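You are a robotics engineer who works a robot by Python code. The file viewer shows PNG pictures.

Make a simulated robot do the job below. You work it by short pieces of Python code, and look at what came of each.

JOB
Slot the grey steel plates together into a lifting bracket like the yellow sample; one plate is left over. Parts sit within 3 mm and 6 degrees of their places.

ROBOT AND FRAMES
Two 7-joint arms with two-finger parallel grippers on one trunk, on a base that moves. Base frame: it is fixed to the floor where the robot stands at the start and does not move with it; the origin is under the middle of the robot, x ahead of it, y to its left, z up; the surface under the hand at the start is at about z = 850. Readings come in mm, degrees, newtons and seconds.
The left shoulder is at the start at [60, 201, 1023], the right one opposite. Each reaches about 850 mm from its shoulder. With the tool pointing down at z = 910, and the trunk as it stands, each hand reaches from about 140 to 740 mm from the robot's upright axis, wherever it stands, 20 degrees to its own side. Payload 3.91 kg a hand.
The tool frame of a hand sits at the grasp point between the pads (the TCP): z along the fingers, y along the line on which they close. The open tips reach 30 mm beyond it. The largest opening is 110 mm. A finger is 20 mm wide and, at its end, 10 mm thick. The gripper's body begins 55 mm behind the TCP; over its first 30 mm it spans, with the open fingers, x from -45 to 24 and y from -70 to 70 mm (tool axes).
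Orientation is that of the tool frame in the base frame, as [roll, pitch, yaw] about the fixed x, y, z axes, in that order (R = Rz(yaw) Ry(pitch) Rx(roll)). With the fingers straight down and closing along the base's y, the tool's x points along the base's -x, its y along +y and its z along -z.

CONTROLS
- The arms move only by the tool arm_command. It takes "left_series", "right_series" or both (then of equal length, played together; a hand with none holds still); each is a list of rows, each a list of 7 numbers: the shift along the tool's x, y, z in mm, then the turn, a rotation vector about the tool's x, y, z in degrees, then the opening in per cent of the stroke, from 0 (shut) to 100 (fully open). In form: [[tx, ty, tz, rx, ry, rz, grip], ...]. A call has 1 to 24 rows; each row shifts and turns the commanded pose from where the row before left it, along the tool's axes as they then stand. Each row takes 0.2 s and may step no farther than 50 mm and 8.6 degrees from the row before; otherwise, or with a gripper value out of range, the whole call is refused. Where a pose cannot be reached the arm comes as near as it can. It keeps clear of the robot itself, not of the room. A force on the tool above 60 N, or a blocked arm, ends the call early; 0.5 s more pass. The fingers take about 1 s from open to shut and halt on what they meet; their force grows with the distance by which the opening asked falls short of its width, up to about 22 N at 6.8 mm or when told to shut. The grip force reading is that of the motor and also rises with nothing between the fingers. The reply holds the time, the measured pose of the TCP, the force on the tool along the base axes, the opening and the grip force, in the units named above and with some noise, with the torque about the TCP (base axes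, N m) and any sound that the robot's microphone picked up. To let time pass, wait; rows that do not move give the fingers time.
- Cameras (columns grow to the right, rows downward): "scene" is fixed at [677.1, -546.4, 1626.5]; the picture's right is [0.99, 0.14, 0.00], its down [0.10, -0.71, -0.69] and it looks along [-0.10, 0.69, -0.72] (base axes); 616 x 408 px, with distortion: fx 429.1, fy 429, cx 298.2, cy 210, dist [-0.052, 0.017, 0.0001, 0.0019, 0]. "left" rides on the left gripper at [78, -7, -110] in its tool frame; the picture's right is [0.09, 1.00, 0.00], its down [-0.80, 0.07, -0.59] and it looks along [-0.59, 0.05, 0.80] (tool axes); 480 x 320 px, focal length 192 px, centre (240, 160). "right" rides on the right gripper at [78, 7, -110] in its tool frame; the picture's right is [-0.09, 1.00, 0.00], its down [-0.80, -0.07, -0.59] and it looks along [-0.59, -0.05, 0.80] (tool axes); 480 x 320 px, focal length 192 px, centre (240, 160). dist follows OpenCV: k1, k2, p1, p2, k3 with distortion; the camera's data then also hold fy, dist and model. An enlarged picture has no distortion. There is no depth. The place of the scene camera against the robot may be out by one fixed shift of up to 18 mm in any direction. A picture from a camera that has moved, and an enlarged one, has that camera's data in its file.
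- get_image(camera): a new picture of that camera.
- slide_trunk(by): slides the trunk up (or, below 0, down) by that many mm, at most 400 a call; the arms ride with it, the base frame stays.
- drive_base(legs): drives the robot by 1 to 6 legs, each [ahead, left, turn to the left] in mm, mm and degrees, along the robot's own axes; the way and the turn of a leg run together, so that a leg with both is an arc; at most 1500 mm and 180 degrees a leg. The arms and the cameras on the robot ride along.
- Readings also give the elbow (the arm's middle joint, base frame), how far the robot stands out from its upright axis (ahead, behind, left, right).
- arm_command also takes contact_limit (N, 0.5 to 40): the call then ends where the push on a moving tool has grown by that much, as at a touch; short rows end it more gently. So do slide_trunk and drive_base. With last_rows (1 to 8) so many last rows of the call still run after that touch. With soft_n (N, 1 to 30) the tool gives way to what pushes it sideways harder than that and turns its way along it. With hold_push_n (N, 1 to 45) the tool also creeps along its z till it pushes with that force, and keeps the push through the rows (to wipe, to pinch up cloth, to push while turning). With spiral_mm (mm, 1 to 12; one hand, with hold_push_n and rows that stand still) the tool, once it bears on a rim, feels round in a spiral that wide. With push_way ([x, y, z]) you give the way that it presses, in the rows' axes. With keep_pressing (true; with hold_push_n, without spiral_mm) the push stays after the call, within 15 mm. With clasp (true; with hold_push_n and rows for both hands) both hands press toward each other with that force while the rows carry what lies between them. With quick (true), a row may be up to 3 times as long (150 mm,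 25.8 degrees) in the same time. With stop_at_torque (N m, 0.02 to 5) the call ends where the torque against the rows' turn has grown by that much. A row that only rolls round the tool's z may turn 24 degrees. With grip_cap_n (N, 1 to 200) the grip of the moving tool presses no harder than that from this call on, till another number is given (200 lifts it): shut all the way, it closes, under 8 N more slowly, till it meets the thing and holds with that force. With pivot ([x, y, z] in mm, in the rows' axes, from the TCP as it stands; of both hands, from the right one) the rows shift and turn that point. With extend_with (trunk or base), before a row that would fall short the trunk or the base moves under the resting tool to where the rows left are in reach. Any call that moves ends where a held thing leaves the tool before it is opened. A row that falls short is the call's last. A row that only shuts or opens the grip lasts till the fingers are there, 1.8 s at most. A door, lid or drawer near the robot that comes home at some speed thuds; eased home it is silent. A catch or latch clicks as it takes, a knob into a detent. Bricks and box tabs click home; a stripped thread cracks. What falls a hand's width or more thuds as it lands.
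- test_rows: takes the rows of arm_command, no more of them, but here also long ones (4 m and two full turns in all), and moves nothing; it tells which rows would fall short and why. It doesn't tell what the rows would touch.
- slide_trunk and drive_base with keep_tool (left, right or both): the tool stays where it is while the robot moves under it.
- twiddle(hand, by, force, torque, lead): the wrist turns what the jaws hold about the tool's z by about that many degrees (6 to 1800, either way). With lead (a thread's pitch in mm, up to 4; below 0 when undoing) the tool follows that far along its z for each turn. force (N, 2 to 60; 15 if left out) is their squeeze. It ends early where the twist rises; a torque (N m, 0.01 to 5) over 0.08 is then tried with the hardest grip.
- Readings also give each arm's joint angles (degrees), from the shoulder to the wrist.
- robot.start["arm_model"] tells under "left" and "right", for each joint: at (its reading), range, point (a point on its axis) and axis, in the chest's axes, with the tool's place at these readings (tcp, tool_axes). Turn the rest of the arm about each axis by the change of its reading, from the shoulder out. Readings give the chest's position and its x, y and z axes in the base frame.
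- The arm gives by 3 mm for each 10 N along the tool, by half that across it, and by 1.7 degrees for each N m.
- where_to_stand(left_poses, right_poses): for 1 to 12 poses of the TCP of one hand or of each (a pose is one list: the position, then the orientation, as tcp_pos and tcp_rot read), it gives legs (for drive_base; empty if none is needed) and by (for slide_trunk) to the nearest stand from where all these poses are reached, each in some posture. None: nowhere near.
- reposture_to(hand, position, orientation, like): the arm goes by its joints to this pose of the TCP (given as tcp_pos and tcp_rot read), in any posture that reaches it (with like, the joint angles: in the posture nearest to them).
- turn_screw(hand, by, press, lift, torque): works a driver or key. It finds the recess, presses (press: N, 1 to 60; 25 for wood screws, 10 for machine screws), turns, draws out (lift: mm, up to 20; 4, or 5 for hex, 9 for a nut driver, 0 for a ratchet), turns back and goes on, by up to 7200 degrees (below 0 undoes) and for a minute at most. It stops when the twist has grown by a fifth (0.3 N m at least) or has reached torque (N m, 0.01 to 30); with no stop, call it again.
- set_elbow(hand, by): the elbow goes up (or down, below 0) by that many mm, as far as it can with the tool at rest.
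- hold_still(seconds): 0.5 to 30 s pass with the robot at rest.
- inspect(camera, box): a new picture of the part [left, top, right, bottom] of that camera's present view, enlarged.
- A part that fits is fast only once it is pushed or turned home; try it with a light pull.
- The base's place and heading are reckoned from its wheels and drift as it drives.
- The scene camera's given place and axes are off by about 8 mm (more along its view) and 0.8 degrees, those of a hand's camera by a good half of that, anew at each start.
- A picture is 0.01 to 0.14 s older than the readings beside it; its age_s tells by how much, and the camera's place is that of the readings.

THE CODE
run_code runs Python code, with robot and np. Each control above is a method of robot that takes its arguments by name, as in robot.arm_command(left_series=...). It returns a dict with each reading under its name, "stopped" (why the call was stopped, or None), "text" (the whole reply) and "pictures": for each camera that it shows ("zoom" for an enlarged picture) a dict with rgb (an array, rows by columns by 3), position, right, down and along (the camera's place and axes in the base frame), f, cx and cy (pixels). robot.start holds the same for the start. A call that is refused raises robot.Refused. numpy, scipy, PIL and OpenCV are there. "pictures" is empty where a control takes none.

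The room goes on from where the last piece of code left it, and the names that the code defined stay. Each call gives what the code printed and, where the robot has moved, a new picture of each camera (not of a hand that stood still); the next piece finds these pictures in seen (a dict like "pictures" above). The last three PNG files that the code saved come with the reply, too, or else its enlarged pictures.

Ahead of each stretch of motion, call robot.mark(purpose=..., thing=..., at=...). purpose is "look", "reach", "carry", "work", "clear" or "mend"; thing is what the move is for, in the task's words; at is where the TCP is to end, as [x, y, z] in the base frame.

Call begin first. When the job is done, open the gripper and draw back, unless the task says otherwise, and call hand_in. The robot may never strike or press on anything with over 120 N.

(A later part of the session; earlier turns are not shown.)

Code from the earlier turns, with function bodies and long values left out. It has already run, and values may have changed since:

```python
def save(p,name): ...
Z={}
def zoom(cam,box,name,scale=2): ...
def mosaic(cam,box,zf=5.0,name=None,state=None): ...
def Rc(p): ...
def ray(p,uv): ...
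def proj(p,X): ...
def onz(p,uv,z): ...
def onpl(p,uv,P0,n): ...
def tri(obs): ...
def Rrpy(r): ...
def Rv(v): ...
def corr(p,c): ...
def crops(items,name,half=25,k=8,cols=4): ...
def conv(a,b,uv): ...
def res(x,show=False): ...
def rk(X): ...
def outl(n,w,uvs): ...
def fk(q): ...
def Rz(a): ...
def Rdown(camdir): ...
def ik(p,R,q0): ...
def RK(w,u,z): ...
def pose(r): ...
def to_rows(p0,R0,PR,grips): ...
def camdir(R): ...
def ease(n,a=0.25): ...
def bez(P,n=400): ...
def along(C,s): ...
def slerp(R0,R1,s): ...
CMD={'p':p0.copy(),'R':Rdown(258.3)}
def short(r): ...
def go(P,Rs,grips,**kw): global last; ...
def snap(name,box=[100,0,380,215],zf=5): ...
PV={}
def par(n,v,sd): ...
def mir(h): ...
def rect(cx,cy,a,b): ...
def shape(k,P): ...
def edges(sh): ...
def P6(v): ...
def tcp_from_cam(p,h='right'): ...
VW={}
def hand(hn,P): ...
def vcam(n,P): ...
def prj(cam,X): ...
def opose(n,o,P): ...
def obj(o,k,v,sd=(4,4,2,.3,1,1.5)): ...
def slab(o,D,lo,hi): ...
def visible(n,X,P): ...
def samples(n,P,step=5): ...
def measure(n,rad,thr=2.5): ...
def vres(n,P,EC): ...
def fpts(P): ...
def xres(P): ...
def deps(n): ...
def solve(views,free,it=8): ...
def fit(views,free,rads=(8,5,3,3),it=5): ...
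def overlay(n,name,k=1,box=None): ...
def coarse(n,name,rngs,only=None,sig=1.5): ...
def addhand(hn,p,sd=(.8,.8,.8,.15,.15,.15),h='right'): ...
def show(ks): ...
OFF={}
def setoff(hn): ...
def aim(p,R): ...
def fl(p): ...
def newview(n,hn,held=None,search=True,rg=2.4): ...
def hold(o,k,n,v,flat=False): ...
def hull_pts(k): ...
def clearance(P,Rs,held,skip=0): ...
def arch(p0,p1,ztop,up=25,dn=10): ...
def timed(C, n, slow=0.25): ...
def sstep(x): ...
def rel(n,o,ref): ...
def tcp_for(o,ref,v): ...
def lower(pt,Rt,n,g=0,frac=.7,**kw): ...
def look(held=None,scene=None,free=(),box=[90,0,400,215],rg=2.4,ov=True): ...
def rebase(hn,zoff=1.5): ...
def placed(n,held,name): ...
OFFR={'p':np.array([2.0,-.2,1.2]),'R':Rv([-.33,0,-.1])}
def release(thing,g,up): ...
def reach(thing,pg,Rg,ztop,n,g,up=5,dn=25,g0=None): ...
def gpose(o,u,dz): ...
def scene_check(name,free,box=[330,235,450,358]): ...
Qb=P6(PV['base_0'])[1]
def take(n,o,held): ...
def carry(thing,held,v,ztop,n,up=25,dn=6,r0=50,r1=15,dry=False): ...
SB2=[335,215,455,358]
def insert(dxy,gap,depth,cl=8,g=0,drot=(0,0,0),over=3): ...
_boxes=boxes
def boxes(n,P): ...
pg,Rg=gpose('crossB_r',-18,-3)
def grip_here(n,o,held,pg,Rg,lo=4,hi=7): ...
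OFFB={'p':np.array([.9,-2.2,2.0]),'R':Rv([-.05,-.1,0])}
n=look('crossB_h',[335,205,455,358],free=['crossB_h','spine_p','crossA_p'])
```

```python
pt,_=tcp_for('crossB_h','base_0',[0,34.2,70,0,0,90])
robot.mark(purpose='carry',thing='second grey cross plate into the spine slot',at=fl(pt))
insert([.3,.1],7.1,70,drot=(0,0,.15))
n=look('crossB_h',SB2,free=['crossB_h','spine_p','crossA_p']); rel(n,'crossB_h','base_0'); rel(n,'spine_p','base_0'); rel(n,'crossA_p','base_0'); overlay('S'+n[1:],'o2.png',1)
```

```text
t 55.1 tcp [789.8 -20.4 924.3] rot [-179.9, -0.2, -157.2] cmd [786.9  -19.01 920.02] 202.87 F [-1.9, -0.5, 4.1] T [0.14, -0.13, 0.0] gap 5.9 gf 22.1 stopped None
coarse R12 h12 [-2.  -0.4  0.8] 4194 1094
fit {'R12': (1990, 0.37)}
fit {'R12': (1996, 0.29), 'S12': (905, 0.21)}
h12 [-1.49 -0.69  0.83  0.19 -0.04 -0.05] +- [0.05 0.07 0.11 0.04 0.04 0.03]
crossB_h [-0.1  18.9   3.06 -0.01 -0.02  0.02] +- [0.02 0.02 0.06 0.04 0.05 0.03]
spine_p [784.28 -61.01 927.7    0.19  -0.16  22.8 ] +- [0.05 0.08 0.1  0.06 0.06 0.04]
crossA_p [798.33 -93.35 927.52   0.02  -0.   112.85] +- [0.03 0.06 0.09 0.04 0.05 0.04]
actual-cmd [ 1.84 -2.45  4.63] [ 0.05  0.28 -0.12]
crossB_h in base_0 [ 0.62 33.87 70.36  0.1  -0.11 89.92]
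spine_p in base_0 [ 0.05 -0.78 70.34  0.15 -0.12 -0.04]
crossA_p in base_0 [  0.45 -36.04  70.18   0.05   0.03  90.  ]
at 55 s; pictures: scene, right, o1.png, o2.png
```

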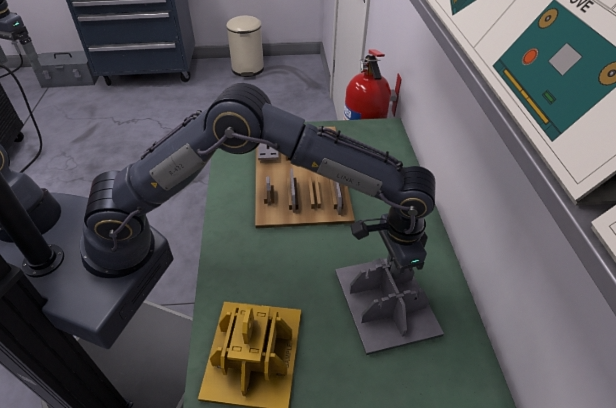

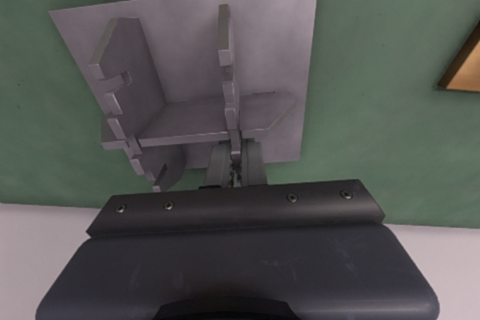

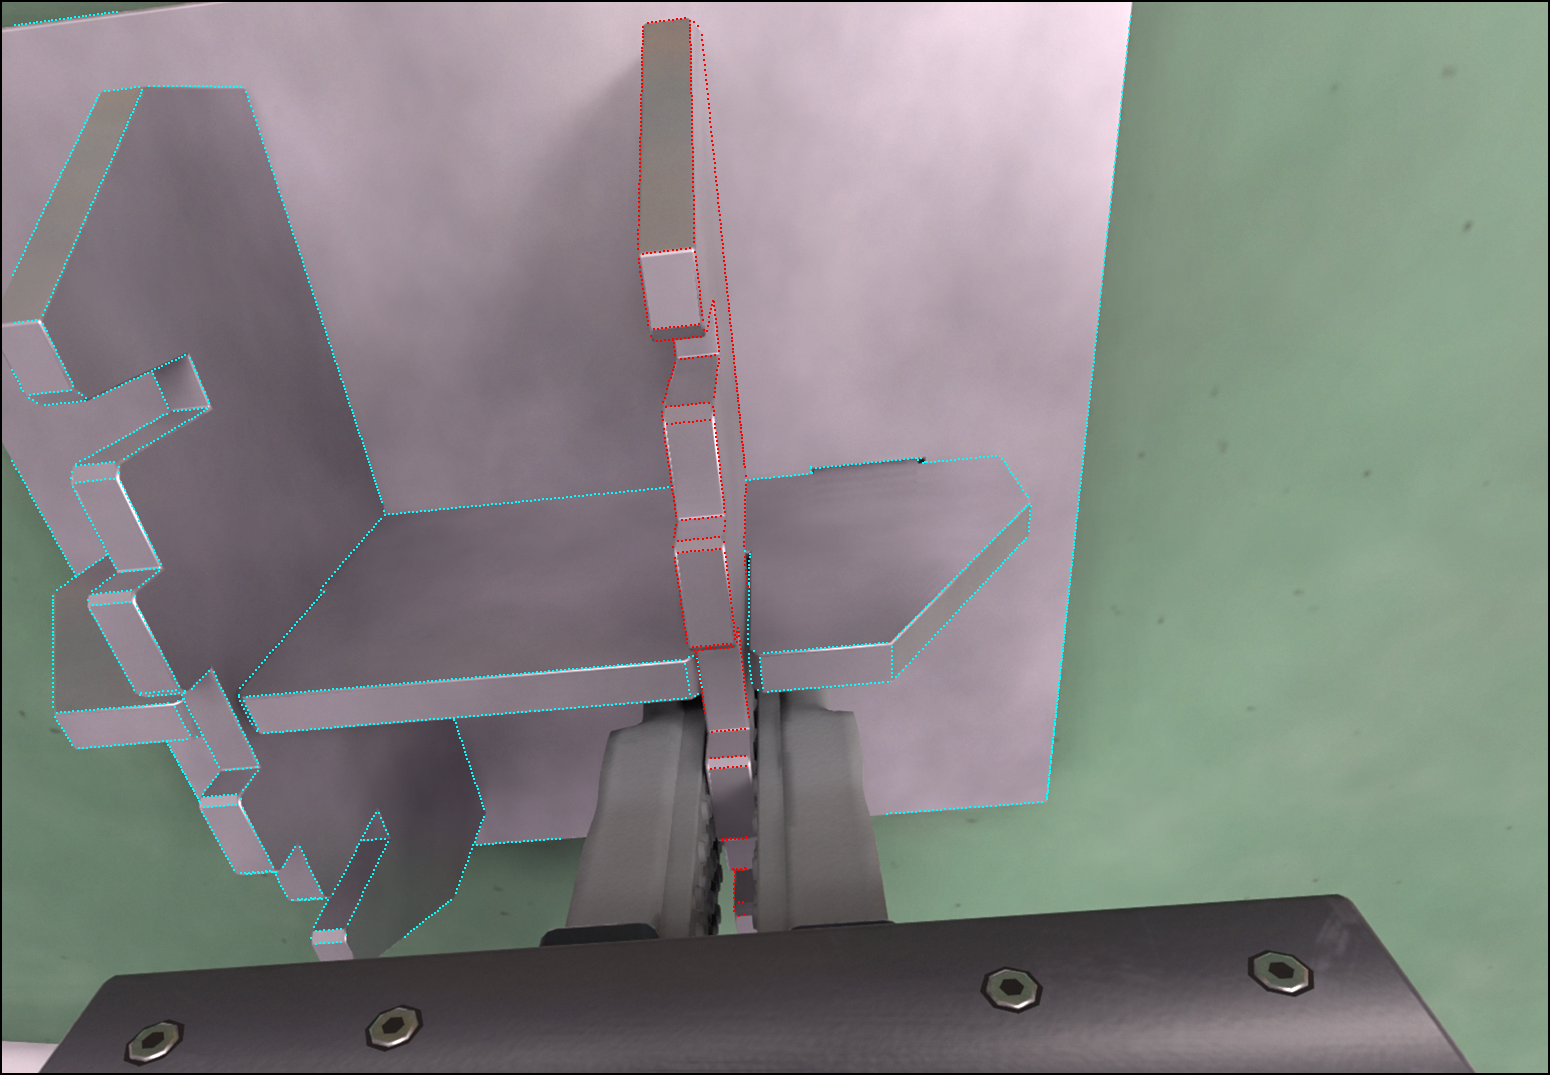

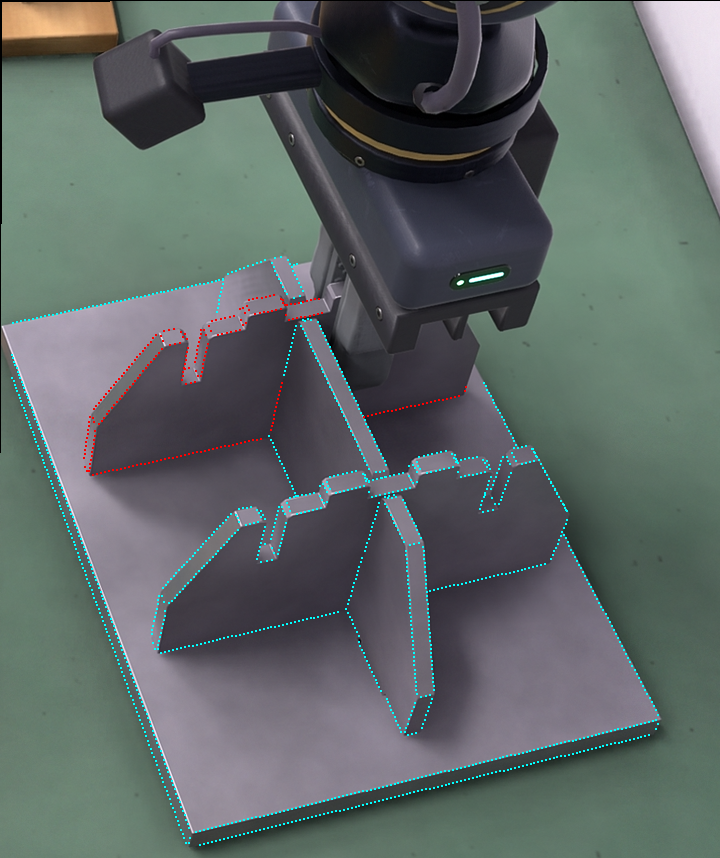

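```python
placed('R12','crossB_h','crossB_p'); OFF.update(OFFB)
release('second grey cross plate',20,50)
OFFR['p']=np.array([1.8,-.2,1.0]); OFFR['R']=Rv([-.4,-.12,-.08])
pg,Rg=gpose('sideA_r',0,5)
reach('first short grey side plate',pg,Rg,998,20,20,dn=30)
n=look(); print(Rg.T@(hand(VW[n]['hand'],PV)[0]-pg)); scene_check('S13',['spine_p','crossA_p','crossB_p'])
```

```text
t 57.2 tcp [787.7 -19.1 971.7] rot [-179.9, -0.1, -157.1] cmd [786.9  -19.01 970.02] 202.87 F [-0.2, 0.6, 0.7] T [-0.01, -0.01, 0.0] gap 22.0 gf 0.0 stopped None
max step 44.74812818269889 7.826169518430213
t 62.1 tcp [554.6 407.2 913.3] rot [-179.7, -0.4, 102.6] cmd [552.7  409.11 913.73] 102.69 F [0.4, 0.4, -0.4] T [0.04, 0.02, 0.0] gap 22.0 gf 0.0 stopped None
coarse R13 h13 [ 0.8 -0.  -0. ] 2994 1003
fit {'R13': (923, 0.29)}
fit {'R13': (918, 0.25)}
h13 [ 0.95  0.11  0.05 -0.17  0.   -0.03] +- [0.03 0.05 0.14 0.04 0.05 0.02]
actual-cmd [ 3.53 -1.74 -1.15] [-0.23  0.26 -0.12]
[-1.88  1.35  2.15]
fit {'S13': (1055, 0.2)}
spine_p in base_0 [-0.1  -0.77 70.47  0.06 -0.18 -0.06]
crossA_p in base_0 [  0.45 -35.98  70.11  -0.05  -0.09  90.06]
crossB_p in base_0 [ 0.45 33.97 70.26 -0.06 -0.13 89.93]
at 62 s; pictures: scene, right, o1.png
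```

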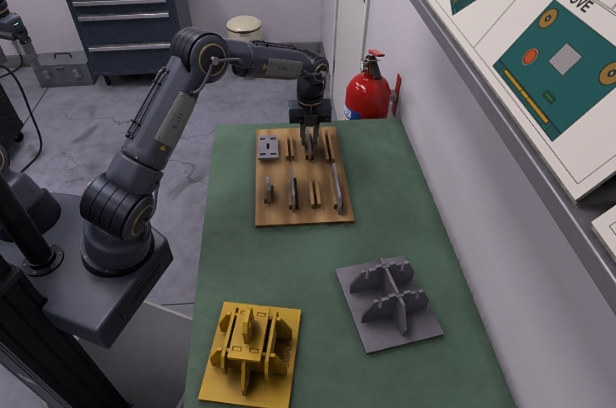

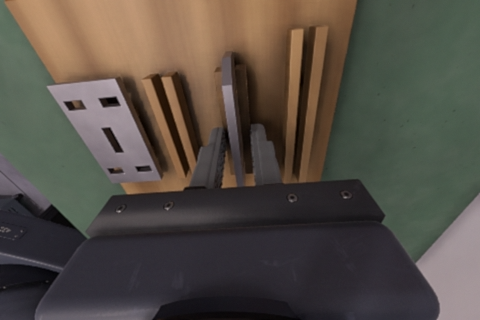

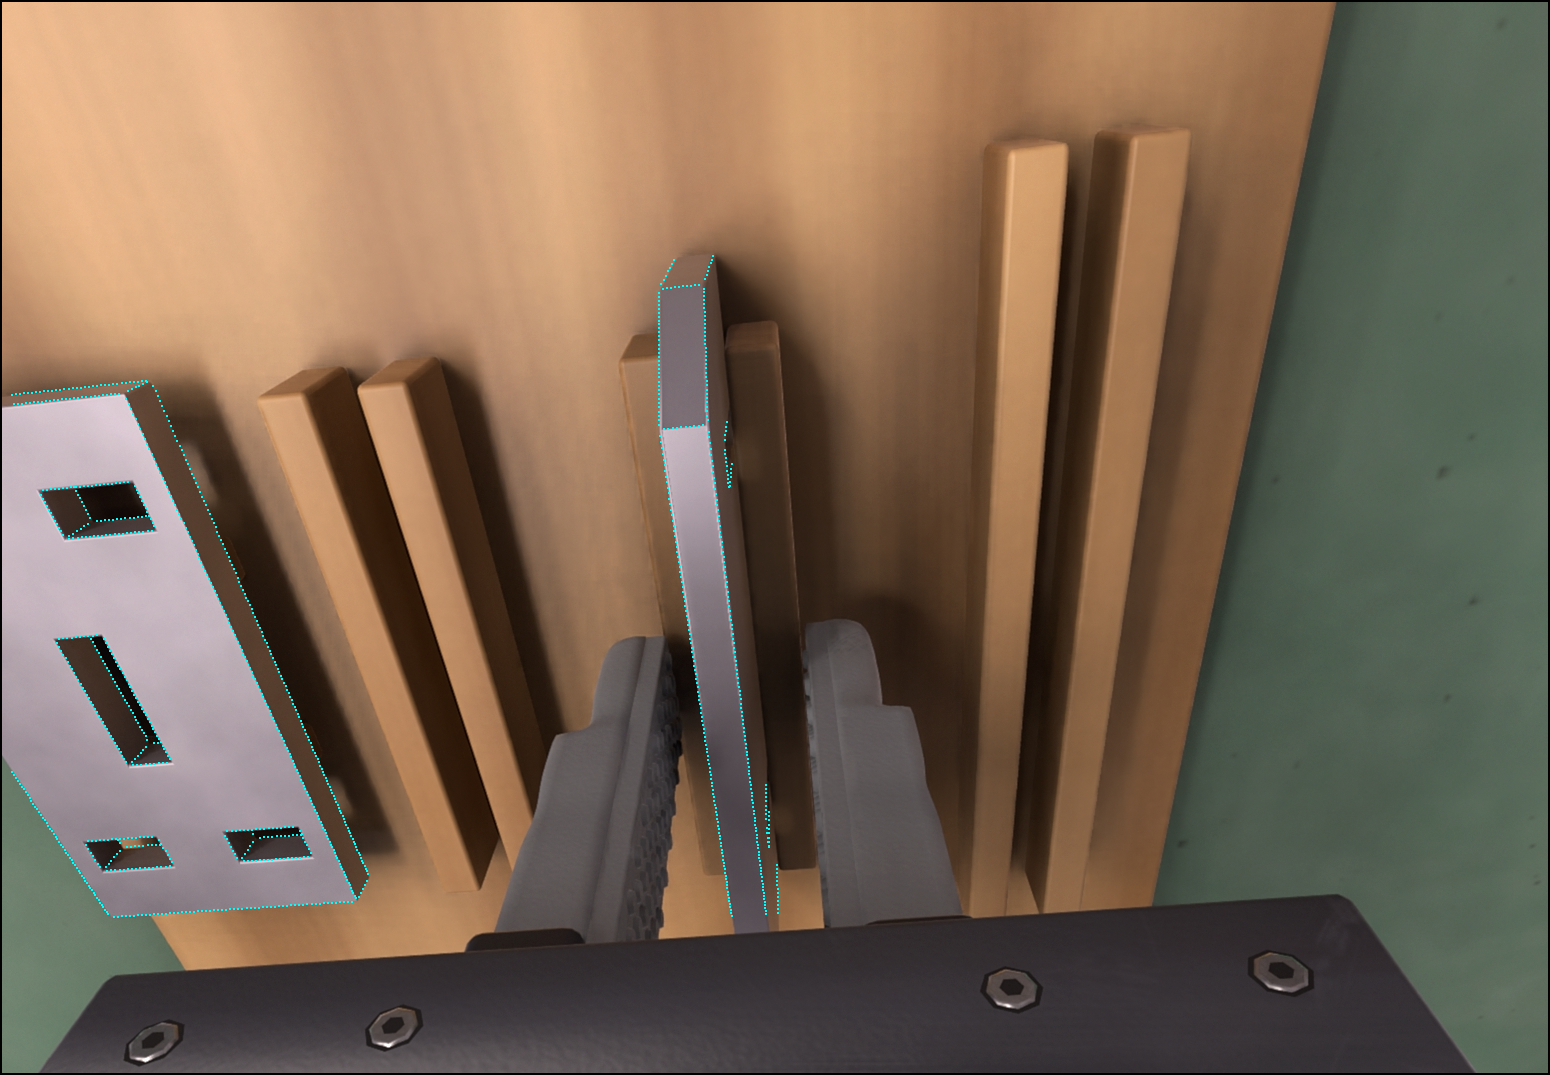

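```python
grip_here(n,'sideA_r','sideA_h',pg,Rg)
OFFB={'p':np.array([1.3,-2.0,1.0]),'R':Rv([0,0,-.1])}
carry('first short grey side plate to the cross plates','sideA_h',[38.4,-1.0,128.5,0,0,0],1005,22)
PL=['spine_p','crossA_p','crossB_p']
n=look('sideA_h',SB2,free=['sideA_h']+PL,rg=3); [rel(n,o,'base_0') for o in ['sideA_h']+PL]; overlay('S'+n[1:],'o2.png',1)
```

```text
sideA_h [-0.18  1.87 -2.87 -0.25 -0.15  0.13]
t 63.0 tcp [553.8 407.5 913.3] rot [-179.8, -0.2, 102.6] cmd [551.7  408.88 913.73] 102.69 F [-0.9, -1.1, -0.5] T [0.1, 0.03, 0.01] gap 5.8 gf 22.1 stopped None
clearance {'spare_r': np.float64(43.6), 'spine_p': np.float64(28.0), 'crossA_p': np.float64(2.0), 'crossB_p': np.float64(1.8)}
max step 44.037403532632005 0.843842246987294
t 68.5 tcp [820.7 -45.9 988. ] rot [-179.8, 0.0, 112.5] cmd [819.28 -46.04 987.74] 112.82 F [-0.1, 0.3, -1.9] T [-0.01, -0.02, 0.04] gap 5.8 gf 21.7 stopped None
coarse R14 h14 [-0.5  0.5  0. ] 4748 1510
fit {'R14': (1575, 0.43)}
fit {'R14': (1581, 0.26), 'S14': (1064, 0.23)}
h14 [-0.43  0.44  0.39  0.08  0.02 -0.06] +- [0.08 0.16 0.15 0.06 0.04 0.03]
sideA_h [-0.23  1.28 -3.42 -0.23 -0.16 -0.04] +- [0.04 0.05 0.18 0.08 0.06 0.05]
spine_p [784.35 -60.91 927.49   0.18  -0.07  22.79] +- [0.04 0.1  0.15 0.07 0.08 0.04]
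crossA_p [798.3  -93.28 927.43  -0.01   0.02 112.9 ] +- [0.04 0.08 0.11 0.07 0.07 0.04]
crossB_p [771.13 -28.83 927.68  -0.08  -0.12 112.79] +- [0.04 0.1  0.13 0.07 0.07 0.04]
actual-cmd [ 1.29 -1.06  0.49] [-0.16 -0.   -0.37]
sideA_h in base_0 [ 38.7   -0.73 127.43  -0.12   0.05  -0.43]
spine_p in base_0 [ 0.16 -0.72 70.13  0.15 -0.04 -0.05]
crossA_p in base_0 [  0.45 -35.96  70.09   0.03   0.06  90.06]
crossB_p in base_0 [ 0.43 33.99 70.3  -0.05 -0.09 89.94]
at 68 s; pictures: scene, right, o1.png, o2.png
```

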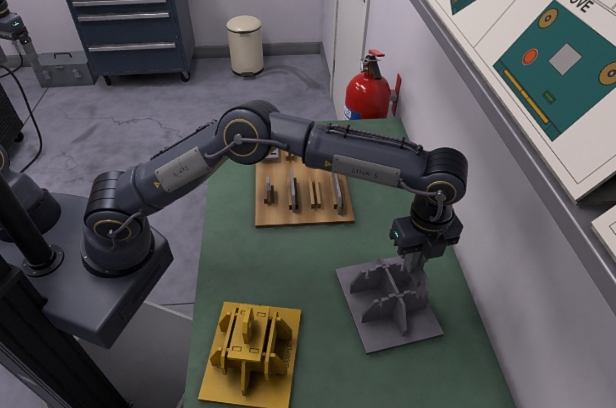

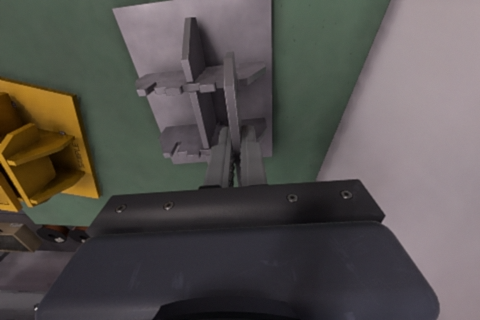

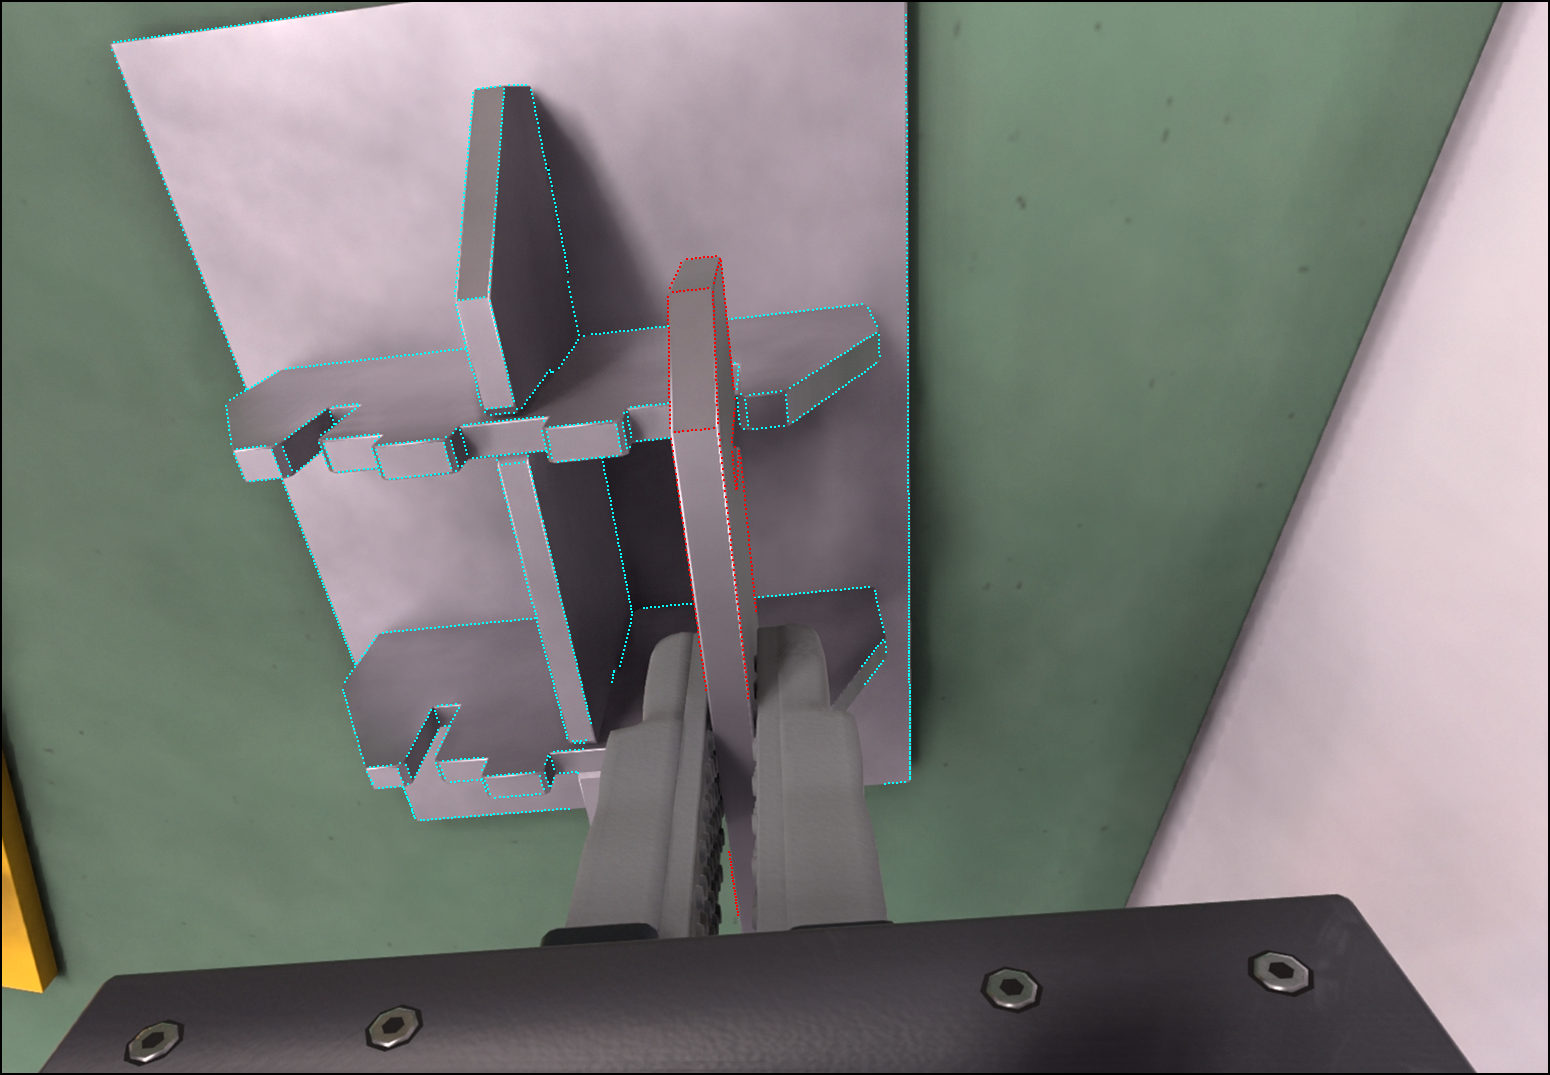

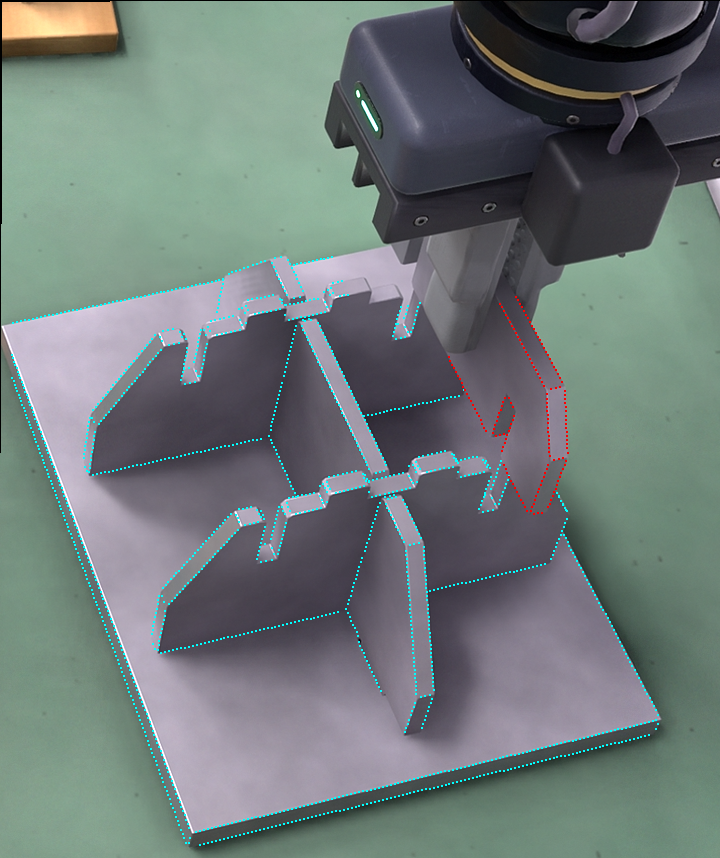

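```python
pt,_=tcp_for('sideA_h','base_0',[38.4,-1,70,0,0,0])
robot.mark(purpose='carry',thing='first short grey side plate into the cross plate slots',at=fl(pt))
r=insert([-.5,-.1],7.2,50,drot=(0,0,.35),cl=7)
n=look('sideA_h',SB2,free=['sideA_h']+PL,rg=3); [rel(n,o,'base_0') for o in ['sideA_h']+PL]; overlay('S'+n[1:],'o2.png',1)
```

```text
t 71.2 tcp [821.4 -47.3 954.7] rot [-179.7, -0.2, 113.0] cmd [818.88 -46.27 927.54] 113.17 F [-0.9, 0.6, -3.0] T [0.03, 0.03, -0.04] gap 5.8 gf 22.1 stopped stopped in row 11 (right hand): the force on the tool changed by as much as was asked; the commanded pose now lies on the row's line, as far along as the tool got
coarse R15 h15 [0. 0. 0.] 5216 1579
fit {'R15': (1671, 0.44)}
fit {'R15': (1679, 0.27), 'S15': (964, 0.21)}
h15 [ 0.15  0.23  0.13  0.03  0.06 -0.01] +- [0.06 0.13 0.13 0.06 0.04 0.04]
sideA_h [-0.19  1.27 -3.38 -0.26 -0.17  0.02] +- [0.04 0.05 0.18 0.1  0.06 0.05]
spine_p [784.41 -60.92 927.5    0.22  -0.05  22.85] +- [0.04 0.09 0.14 0.07 0.08 0.04]
crossA_p [798.46 -93.23 927.44  -0.01  -0.01 112.35] +- [0.04 0.08 0.1  0.06 0.07 0.05]
crossB_p [771.28 -28.77 927.71  -0.05  -0.15 112.37] +- [0.05 0.09 0.13 0.07 0.06 0.05]
actual-cmd [ 2.37 -1.57 26.37] [-0.12  0.18 -0.24]
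sideA_h in base_0 [39.03 -1.7  93.15 -0.04  0.2   0.09]
spine_p in base_0 [ 0.21 -0.75 70.14  0.18 -0.02  0.01]
crossA_p in base_0 [  0.61 -35.98  70.1    0.02   0.02  89.5 ]
crossB_p in base_0 [ 0.59 33.98 70.33 -0.02 -0.11 89.52]
at 71 s; pictures: scene, right, o1.png, o2.png
```

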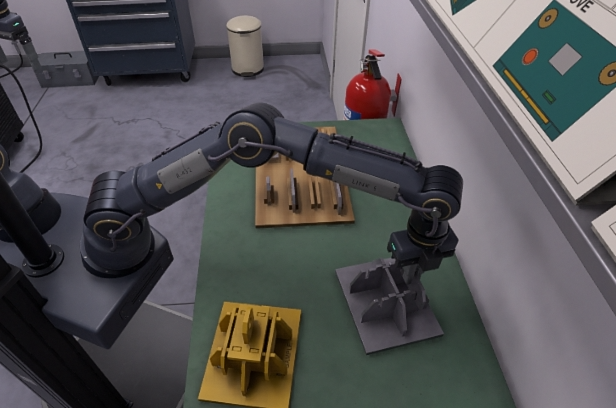

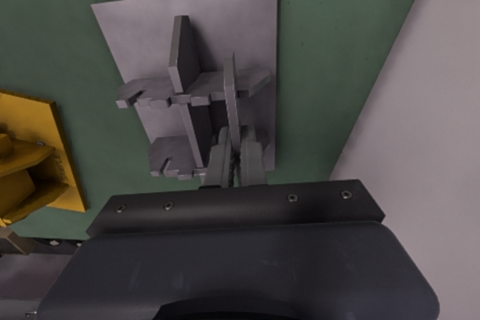

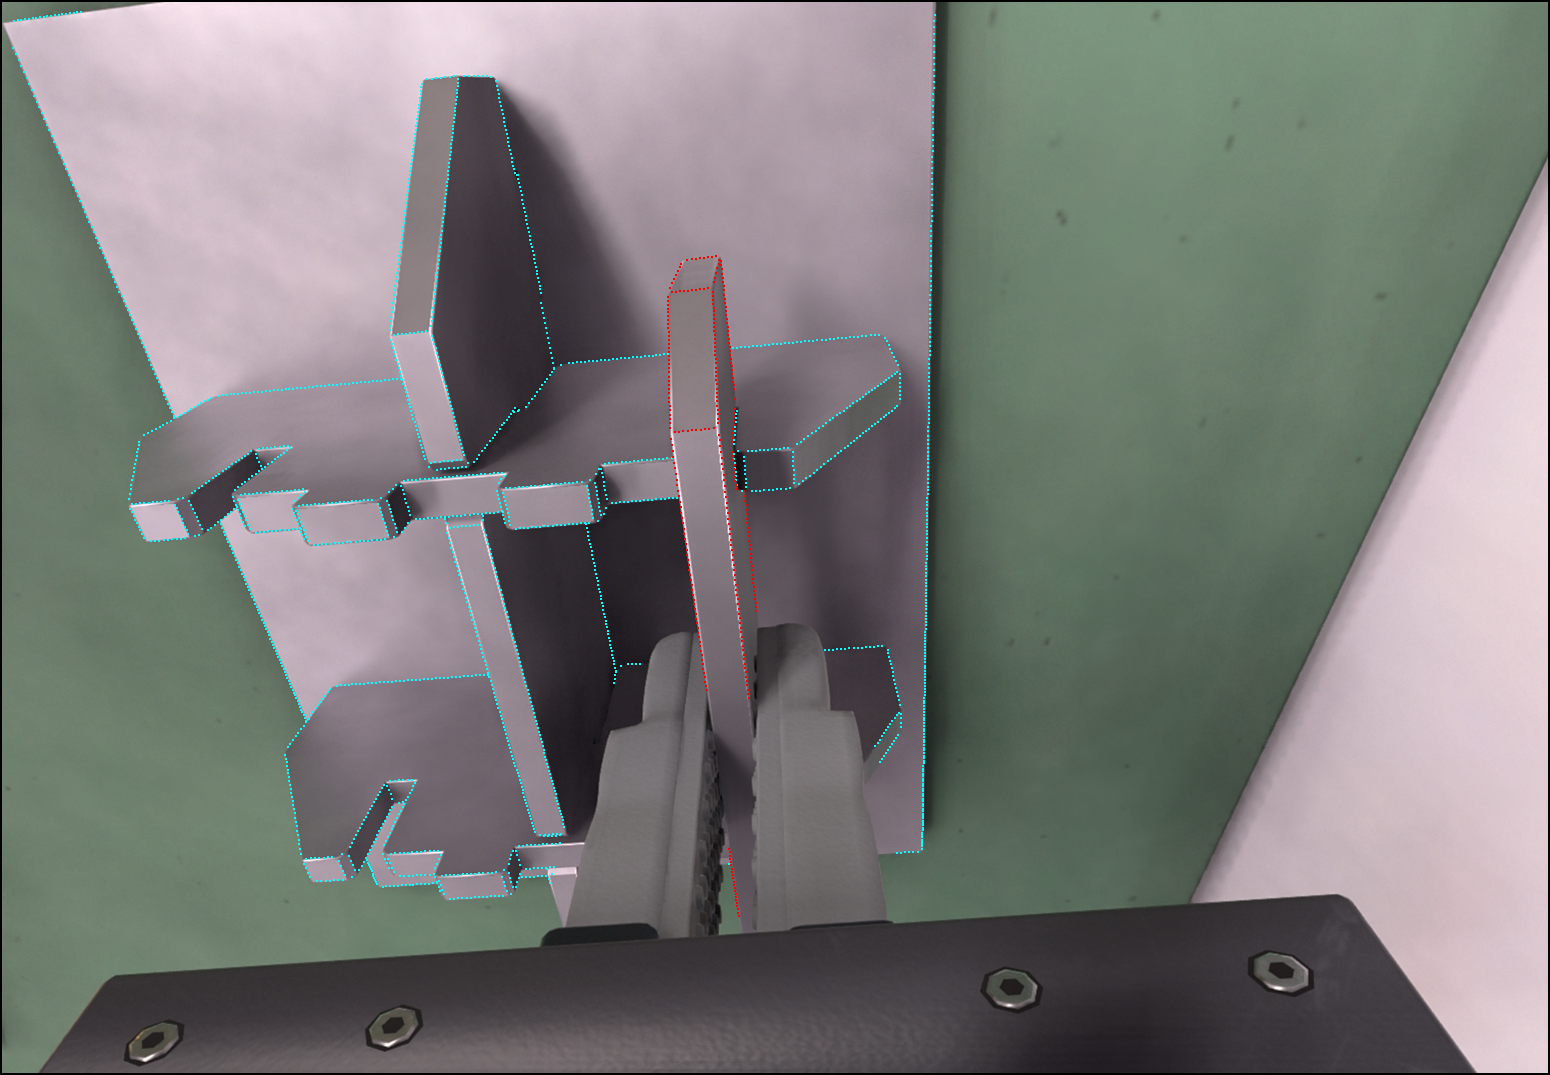

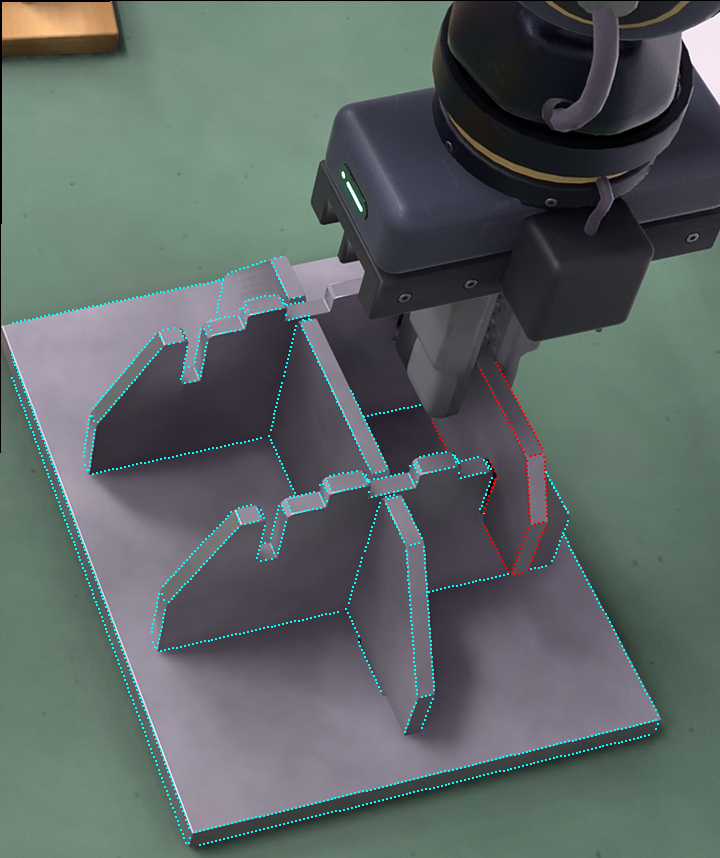

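```python
rebase('h15',0.5)
p0=CMD['p'].copy(); zs=[2,6,11,16,20,23,26]; f=[.6,1,1,1,1,1,1]
r=go([p0+Qb@np.r_[np.array([-.55,.6])*a,-z] for a,z in zip(f,zs)],[CMD['R']]*7,0,contact_limit=8)
n=look('sideA_h',SB2,free=['sideA_h']+PL,rg=3); [rel(n,o,'base_0') for o in ['sideA_h']+PL]; overlay('S'+n[1:],'o2.png',1)
```

```text
actual-cmd [ 2.37 -1.57  0.5 ] [-0.12  0.18 -0.24]
t 72.9 tcp [820.1 -47.7 930.3] rot [-179.9, -0.2, 113.0] cmd [818.15 -45.91 927.41] 113.17 F [-1.0, -0.6, 3.9] T [0.12, 0.02, 0.03] gap 5.8 gf 22.0 stopped None
coarse R16 h16 [ 0.  -0.5  1. ] 4560 1261
fit {'R16': (1753, 0.42)}
fit {'R16': (1744, 0.26), 'S16': (889, 0.21)}
h16 [ 0.02 -0.35  1.18  0.02  0.09 -0.04] +- [0.06 0.13 0.15 0.08 0.06 0.04]
sideA_h [-0.16  1.27 -3.41 -0.13 -0.17  0.05] +- [0.04 0.05 0.19 0.12 0.06 0.04]
spine_p [784.4  -60.98 927.61   0.17  -0.05  22.85] +- [0.05 0.1  0.16 0.08 0.07 0.05]
crossA_p [798.37 -93.27 927.44   0.06   0.1  112.38] +- [0.05 0.09 0.13 0.07 0.09 0.05]
crossB_p [770.88 -28.58 927.78  -0.1    0.18 112.46] +- [0.06 0.11 0.14 0.07 0.08 0.05]
actual-cmd [ 1.99 -1.84  3.64] [-0.02  0.04 -0.19]
sideA_h in base_0 [38.07 -1.2  70.27  0.12  0.02  0.18]
spine_p in base_0 [ 0.17 -0.8  70.25  0.14 -0.02  0.  ]
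crossA_p in base_0 [  0.51 -35.97  70.1    0.09   0.14  89.53]
crossB_p in base_0 [ 0.3  34.31 70.4  -0.07  0.21 89.62]
at 73 s; pictures: scene, right, o1.png, o2.png
```

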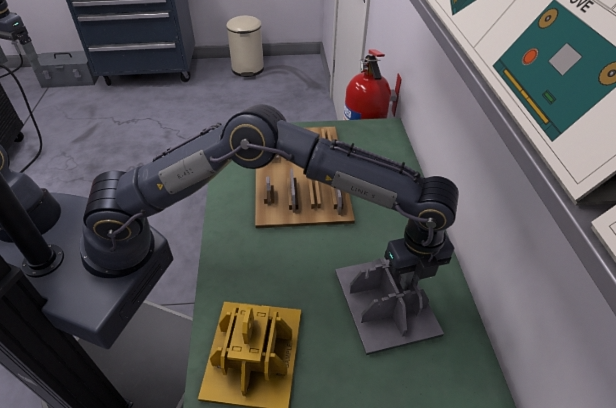

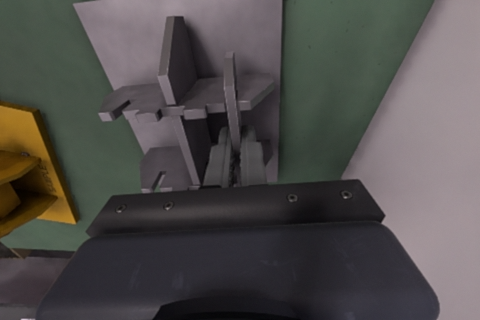

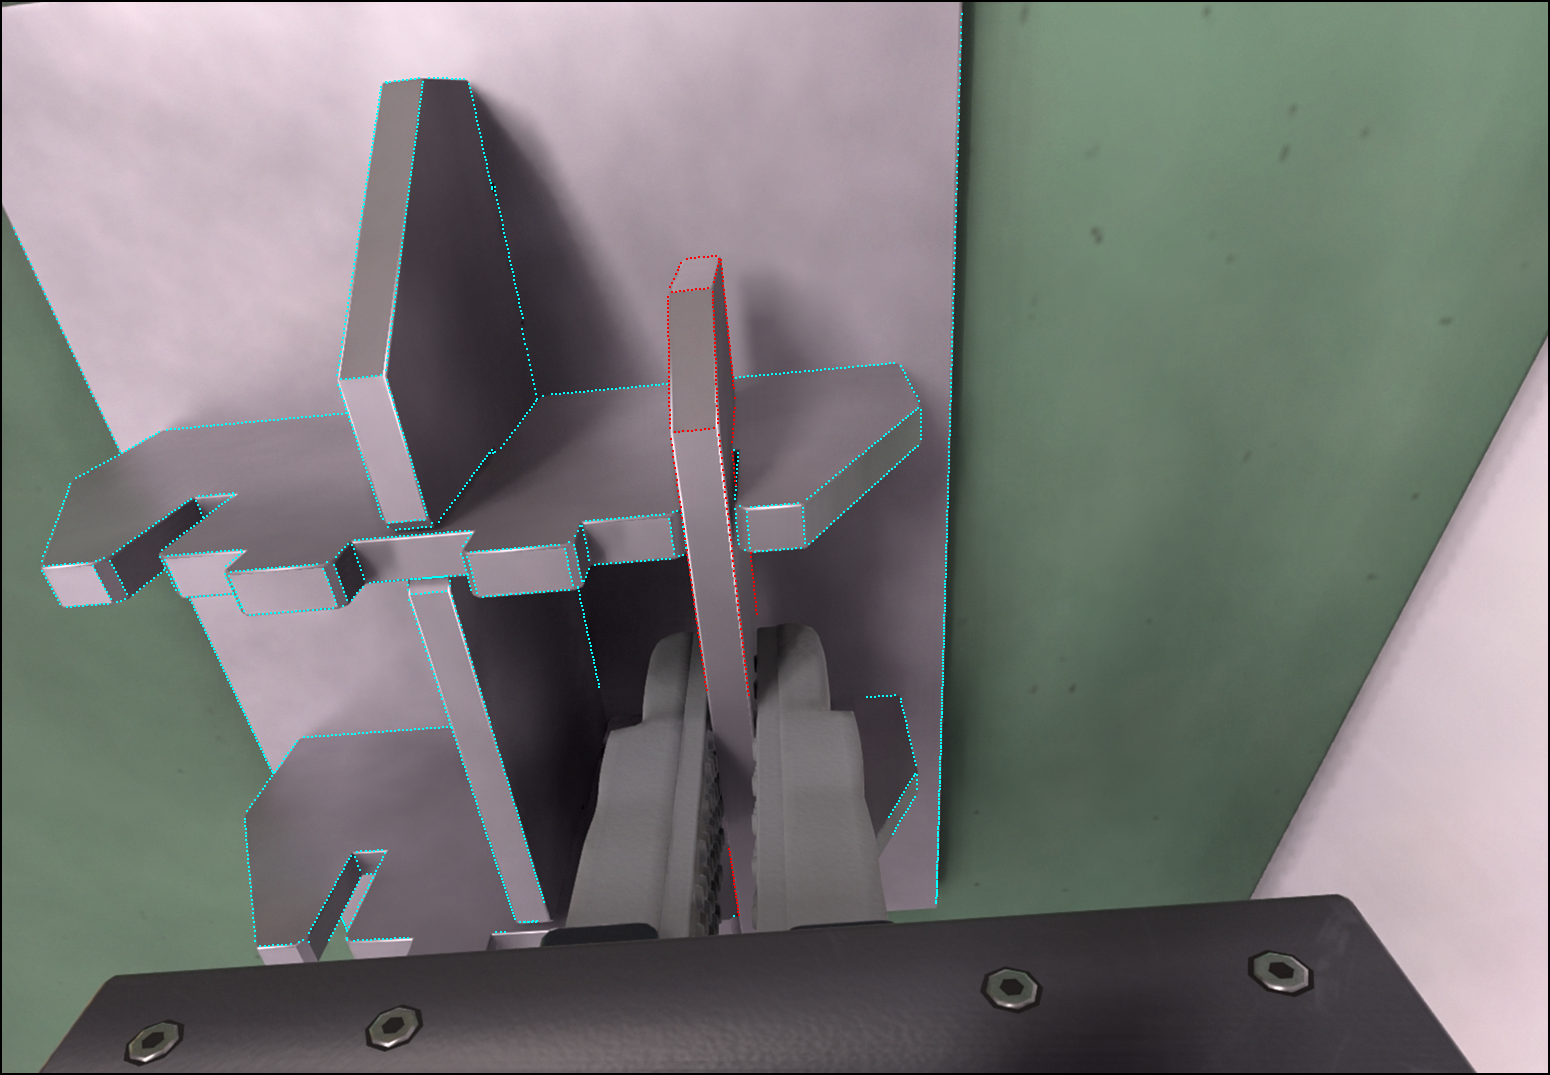

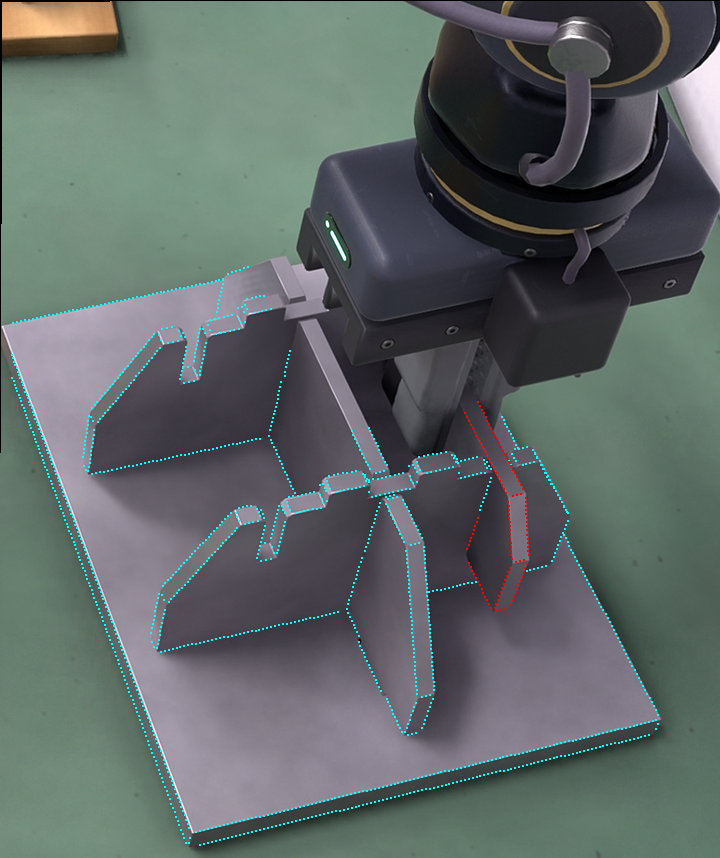

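```python
placed(n,'sideA_h','sideA_p'); PL.append('sideA_p'); OFF.update(OFFB)
release('first short grey side plate',17,46)
OFFR['p']=np.array([2.9,-1.3,0.]); OFFR['R']=Rv([-.35,0,-.1])
pg,Rg=gpose('sideB_r',0,5)
reach('second short grey side plate',pg,Rg,992,17,20,dn=30)
n=look(); print(Rg.T@(hand(VW[n]['hand'],PV)[0]-pg)); scene_check('S17',PL)
```

```text
t 75.2 tcp [819.1 -47.5 975.9] rot [-179.7, -0.1, 113.0] cmd [818.15 -45.91 973.41] 113.17 F [0.1, 0.3, -0.8] T [0.05, -0.02, 0.0] gap 19.2 gf 0.0 stopped None
max step 41.66061875294637 1.0111678894992666
t 79.8 tcp [541.7 211.5 915.4] rot [-179.9, -0.3, 102.6] cmd [539.17 212.53 914.68] 102.65 F [-0.2, -0.5, 0.0] T [0.02, -0.01, -0.02] gap 22.0 gf 0.1 stopped None
coarse R17 h17 [ 0.4 -0.  -0.8] 2229 648
fit {'R17': (689, 0.37)}
fit {'R17': (688, 0.32)}
h17 [ 0.24  0.17 -0.59 -0.05  0.01 -0.02] +- [0.03 0.04 0.04 0.05 0.03 0.02]
actual-cmd [ 2.88 -0.25  0.21] [-0.11  0.21 -0.08]
[ 1.03  0.21 -0.21]
fit {'S17': (1171, 0.19)}
spine_p in base_0 [-0.01 -0.75 70.38 -0.01 -0.16 -0.03]
crossA_p in base_0 [  0.52 -35.94  70.08   0.    -0.07  89.6 ]
crossB_p in base_0 [ 0.37 34.06 70.25 -0.04 -0.11 89.58]
sideA_p in base_0 [38.2  -1.03 70.26  0.01 -0.22  0.11]
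at 80 s; pictures: scene, right, o1.png
```

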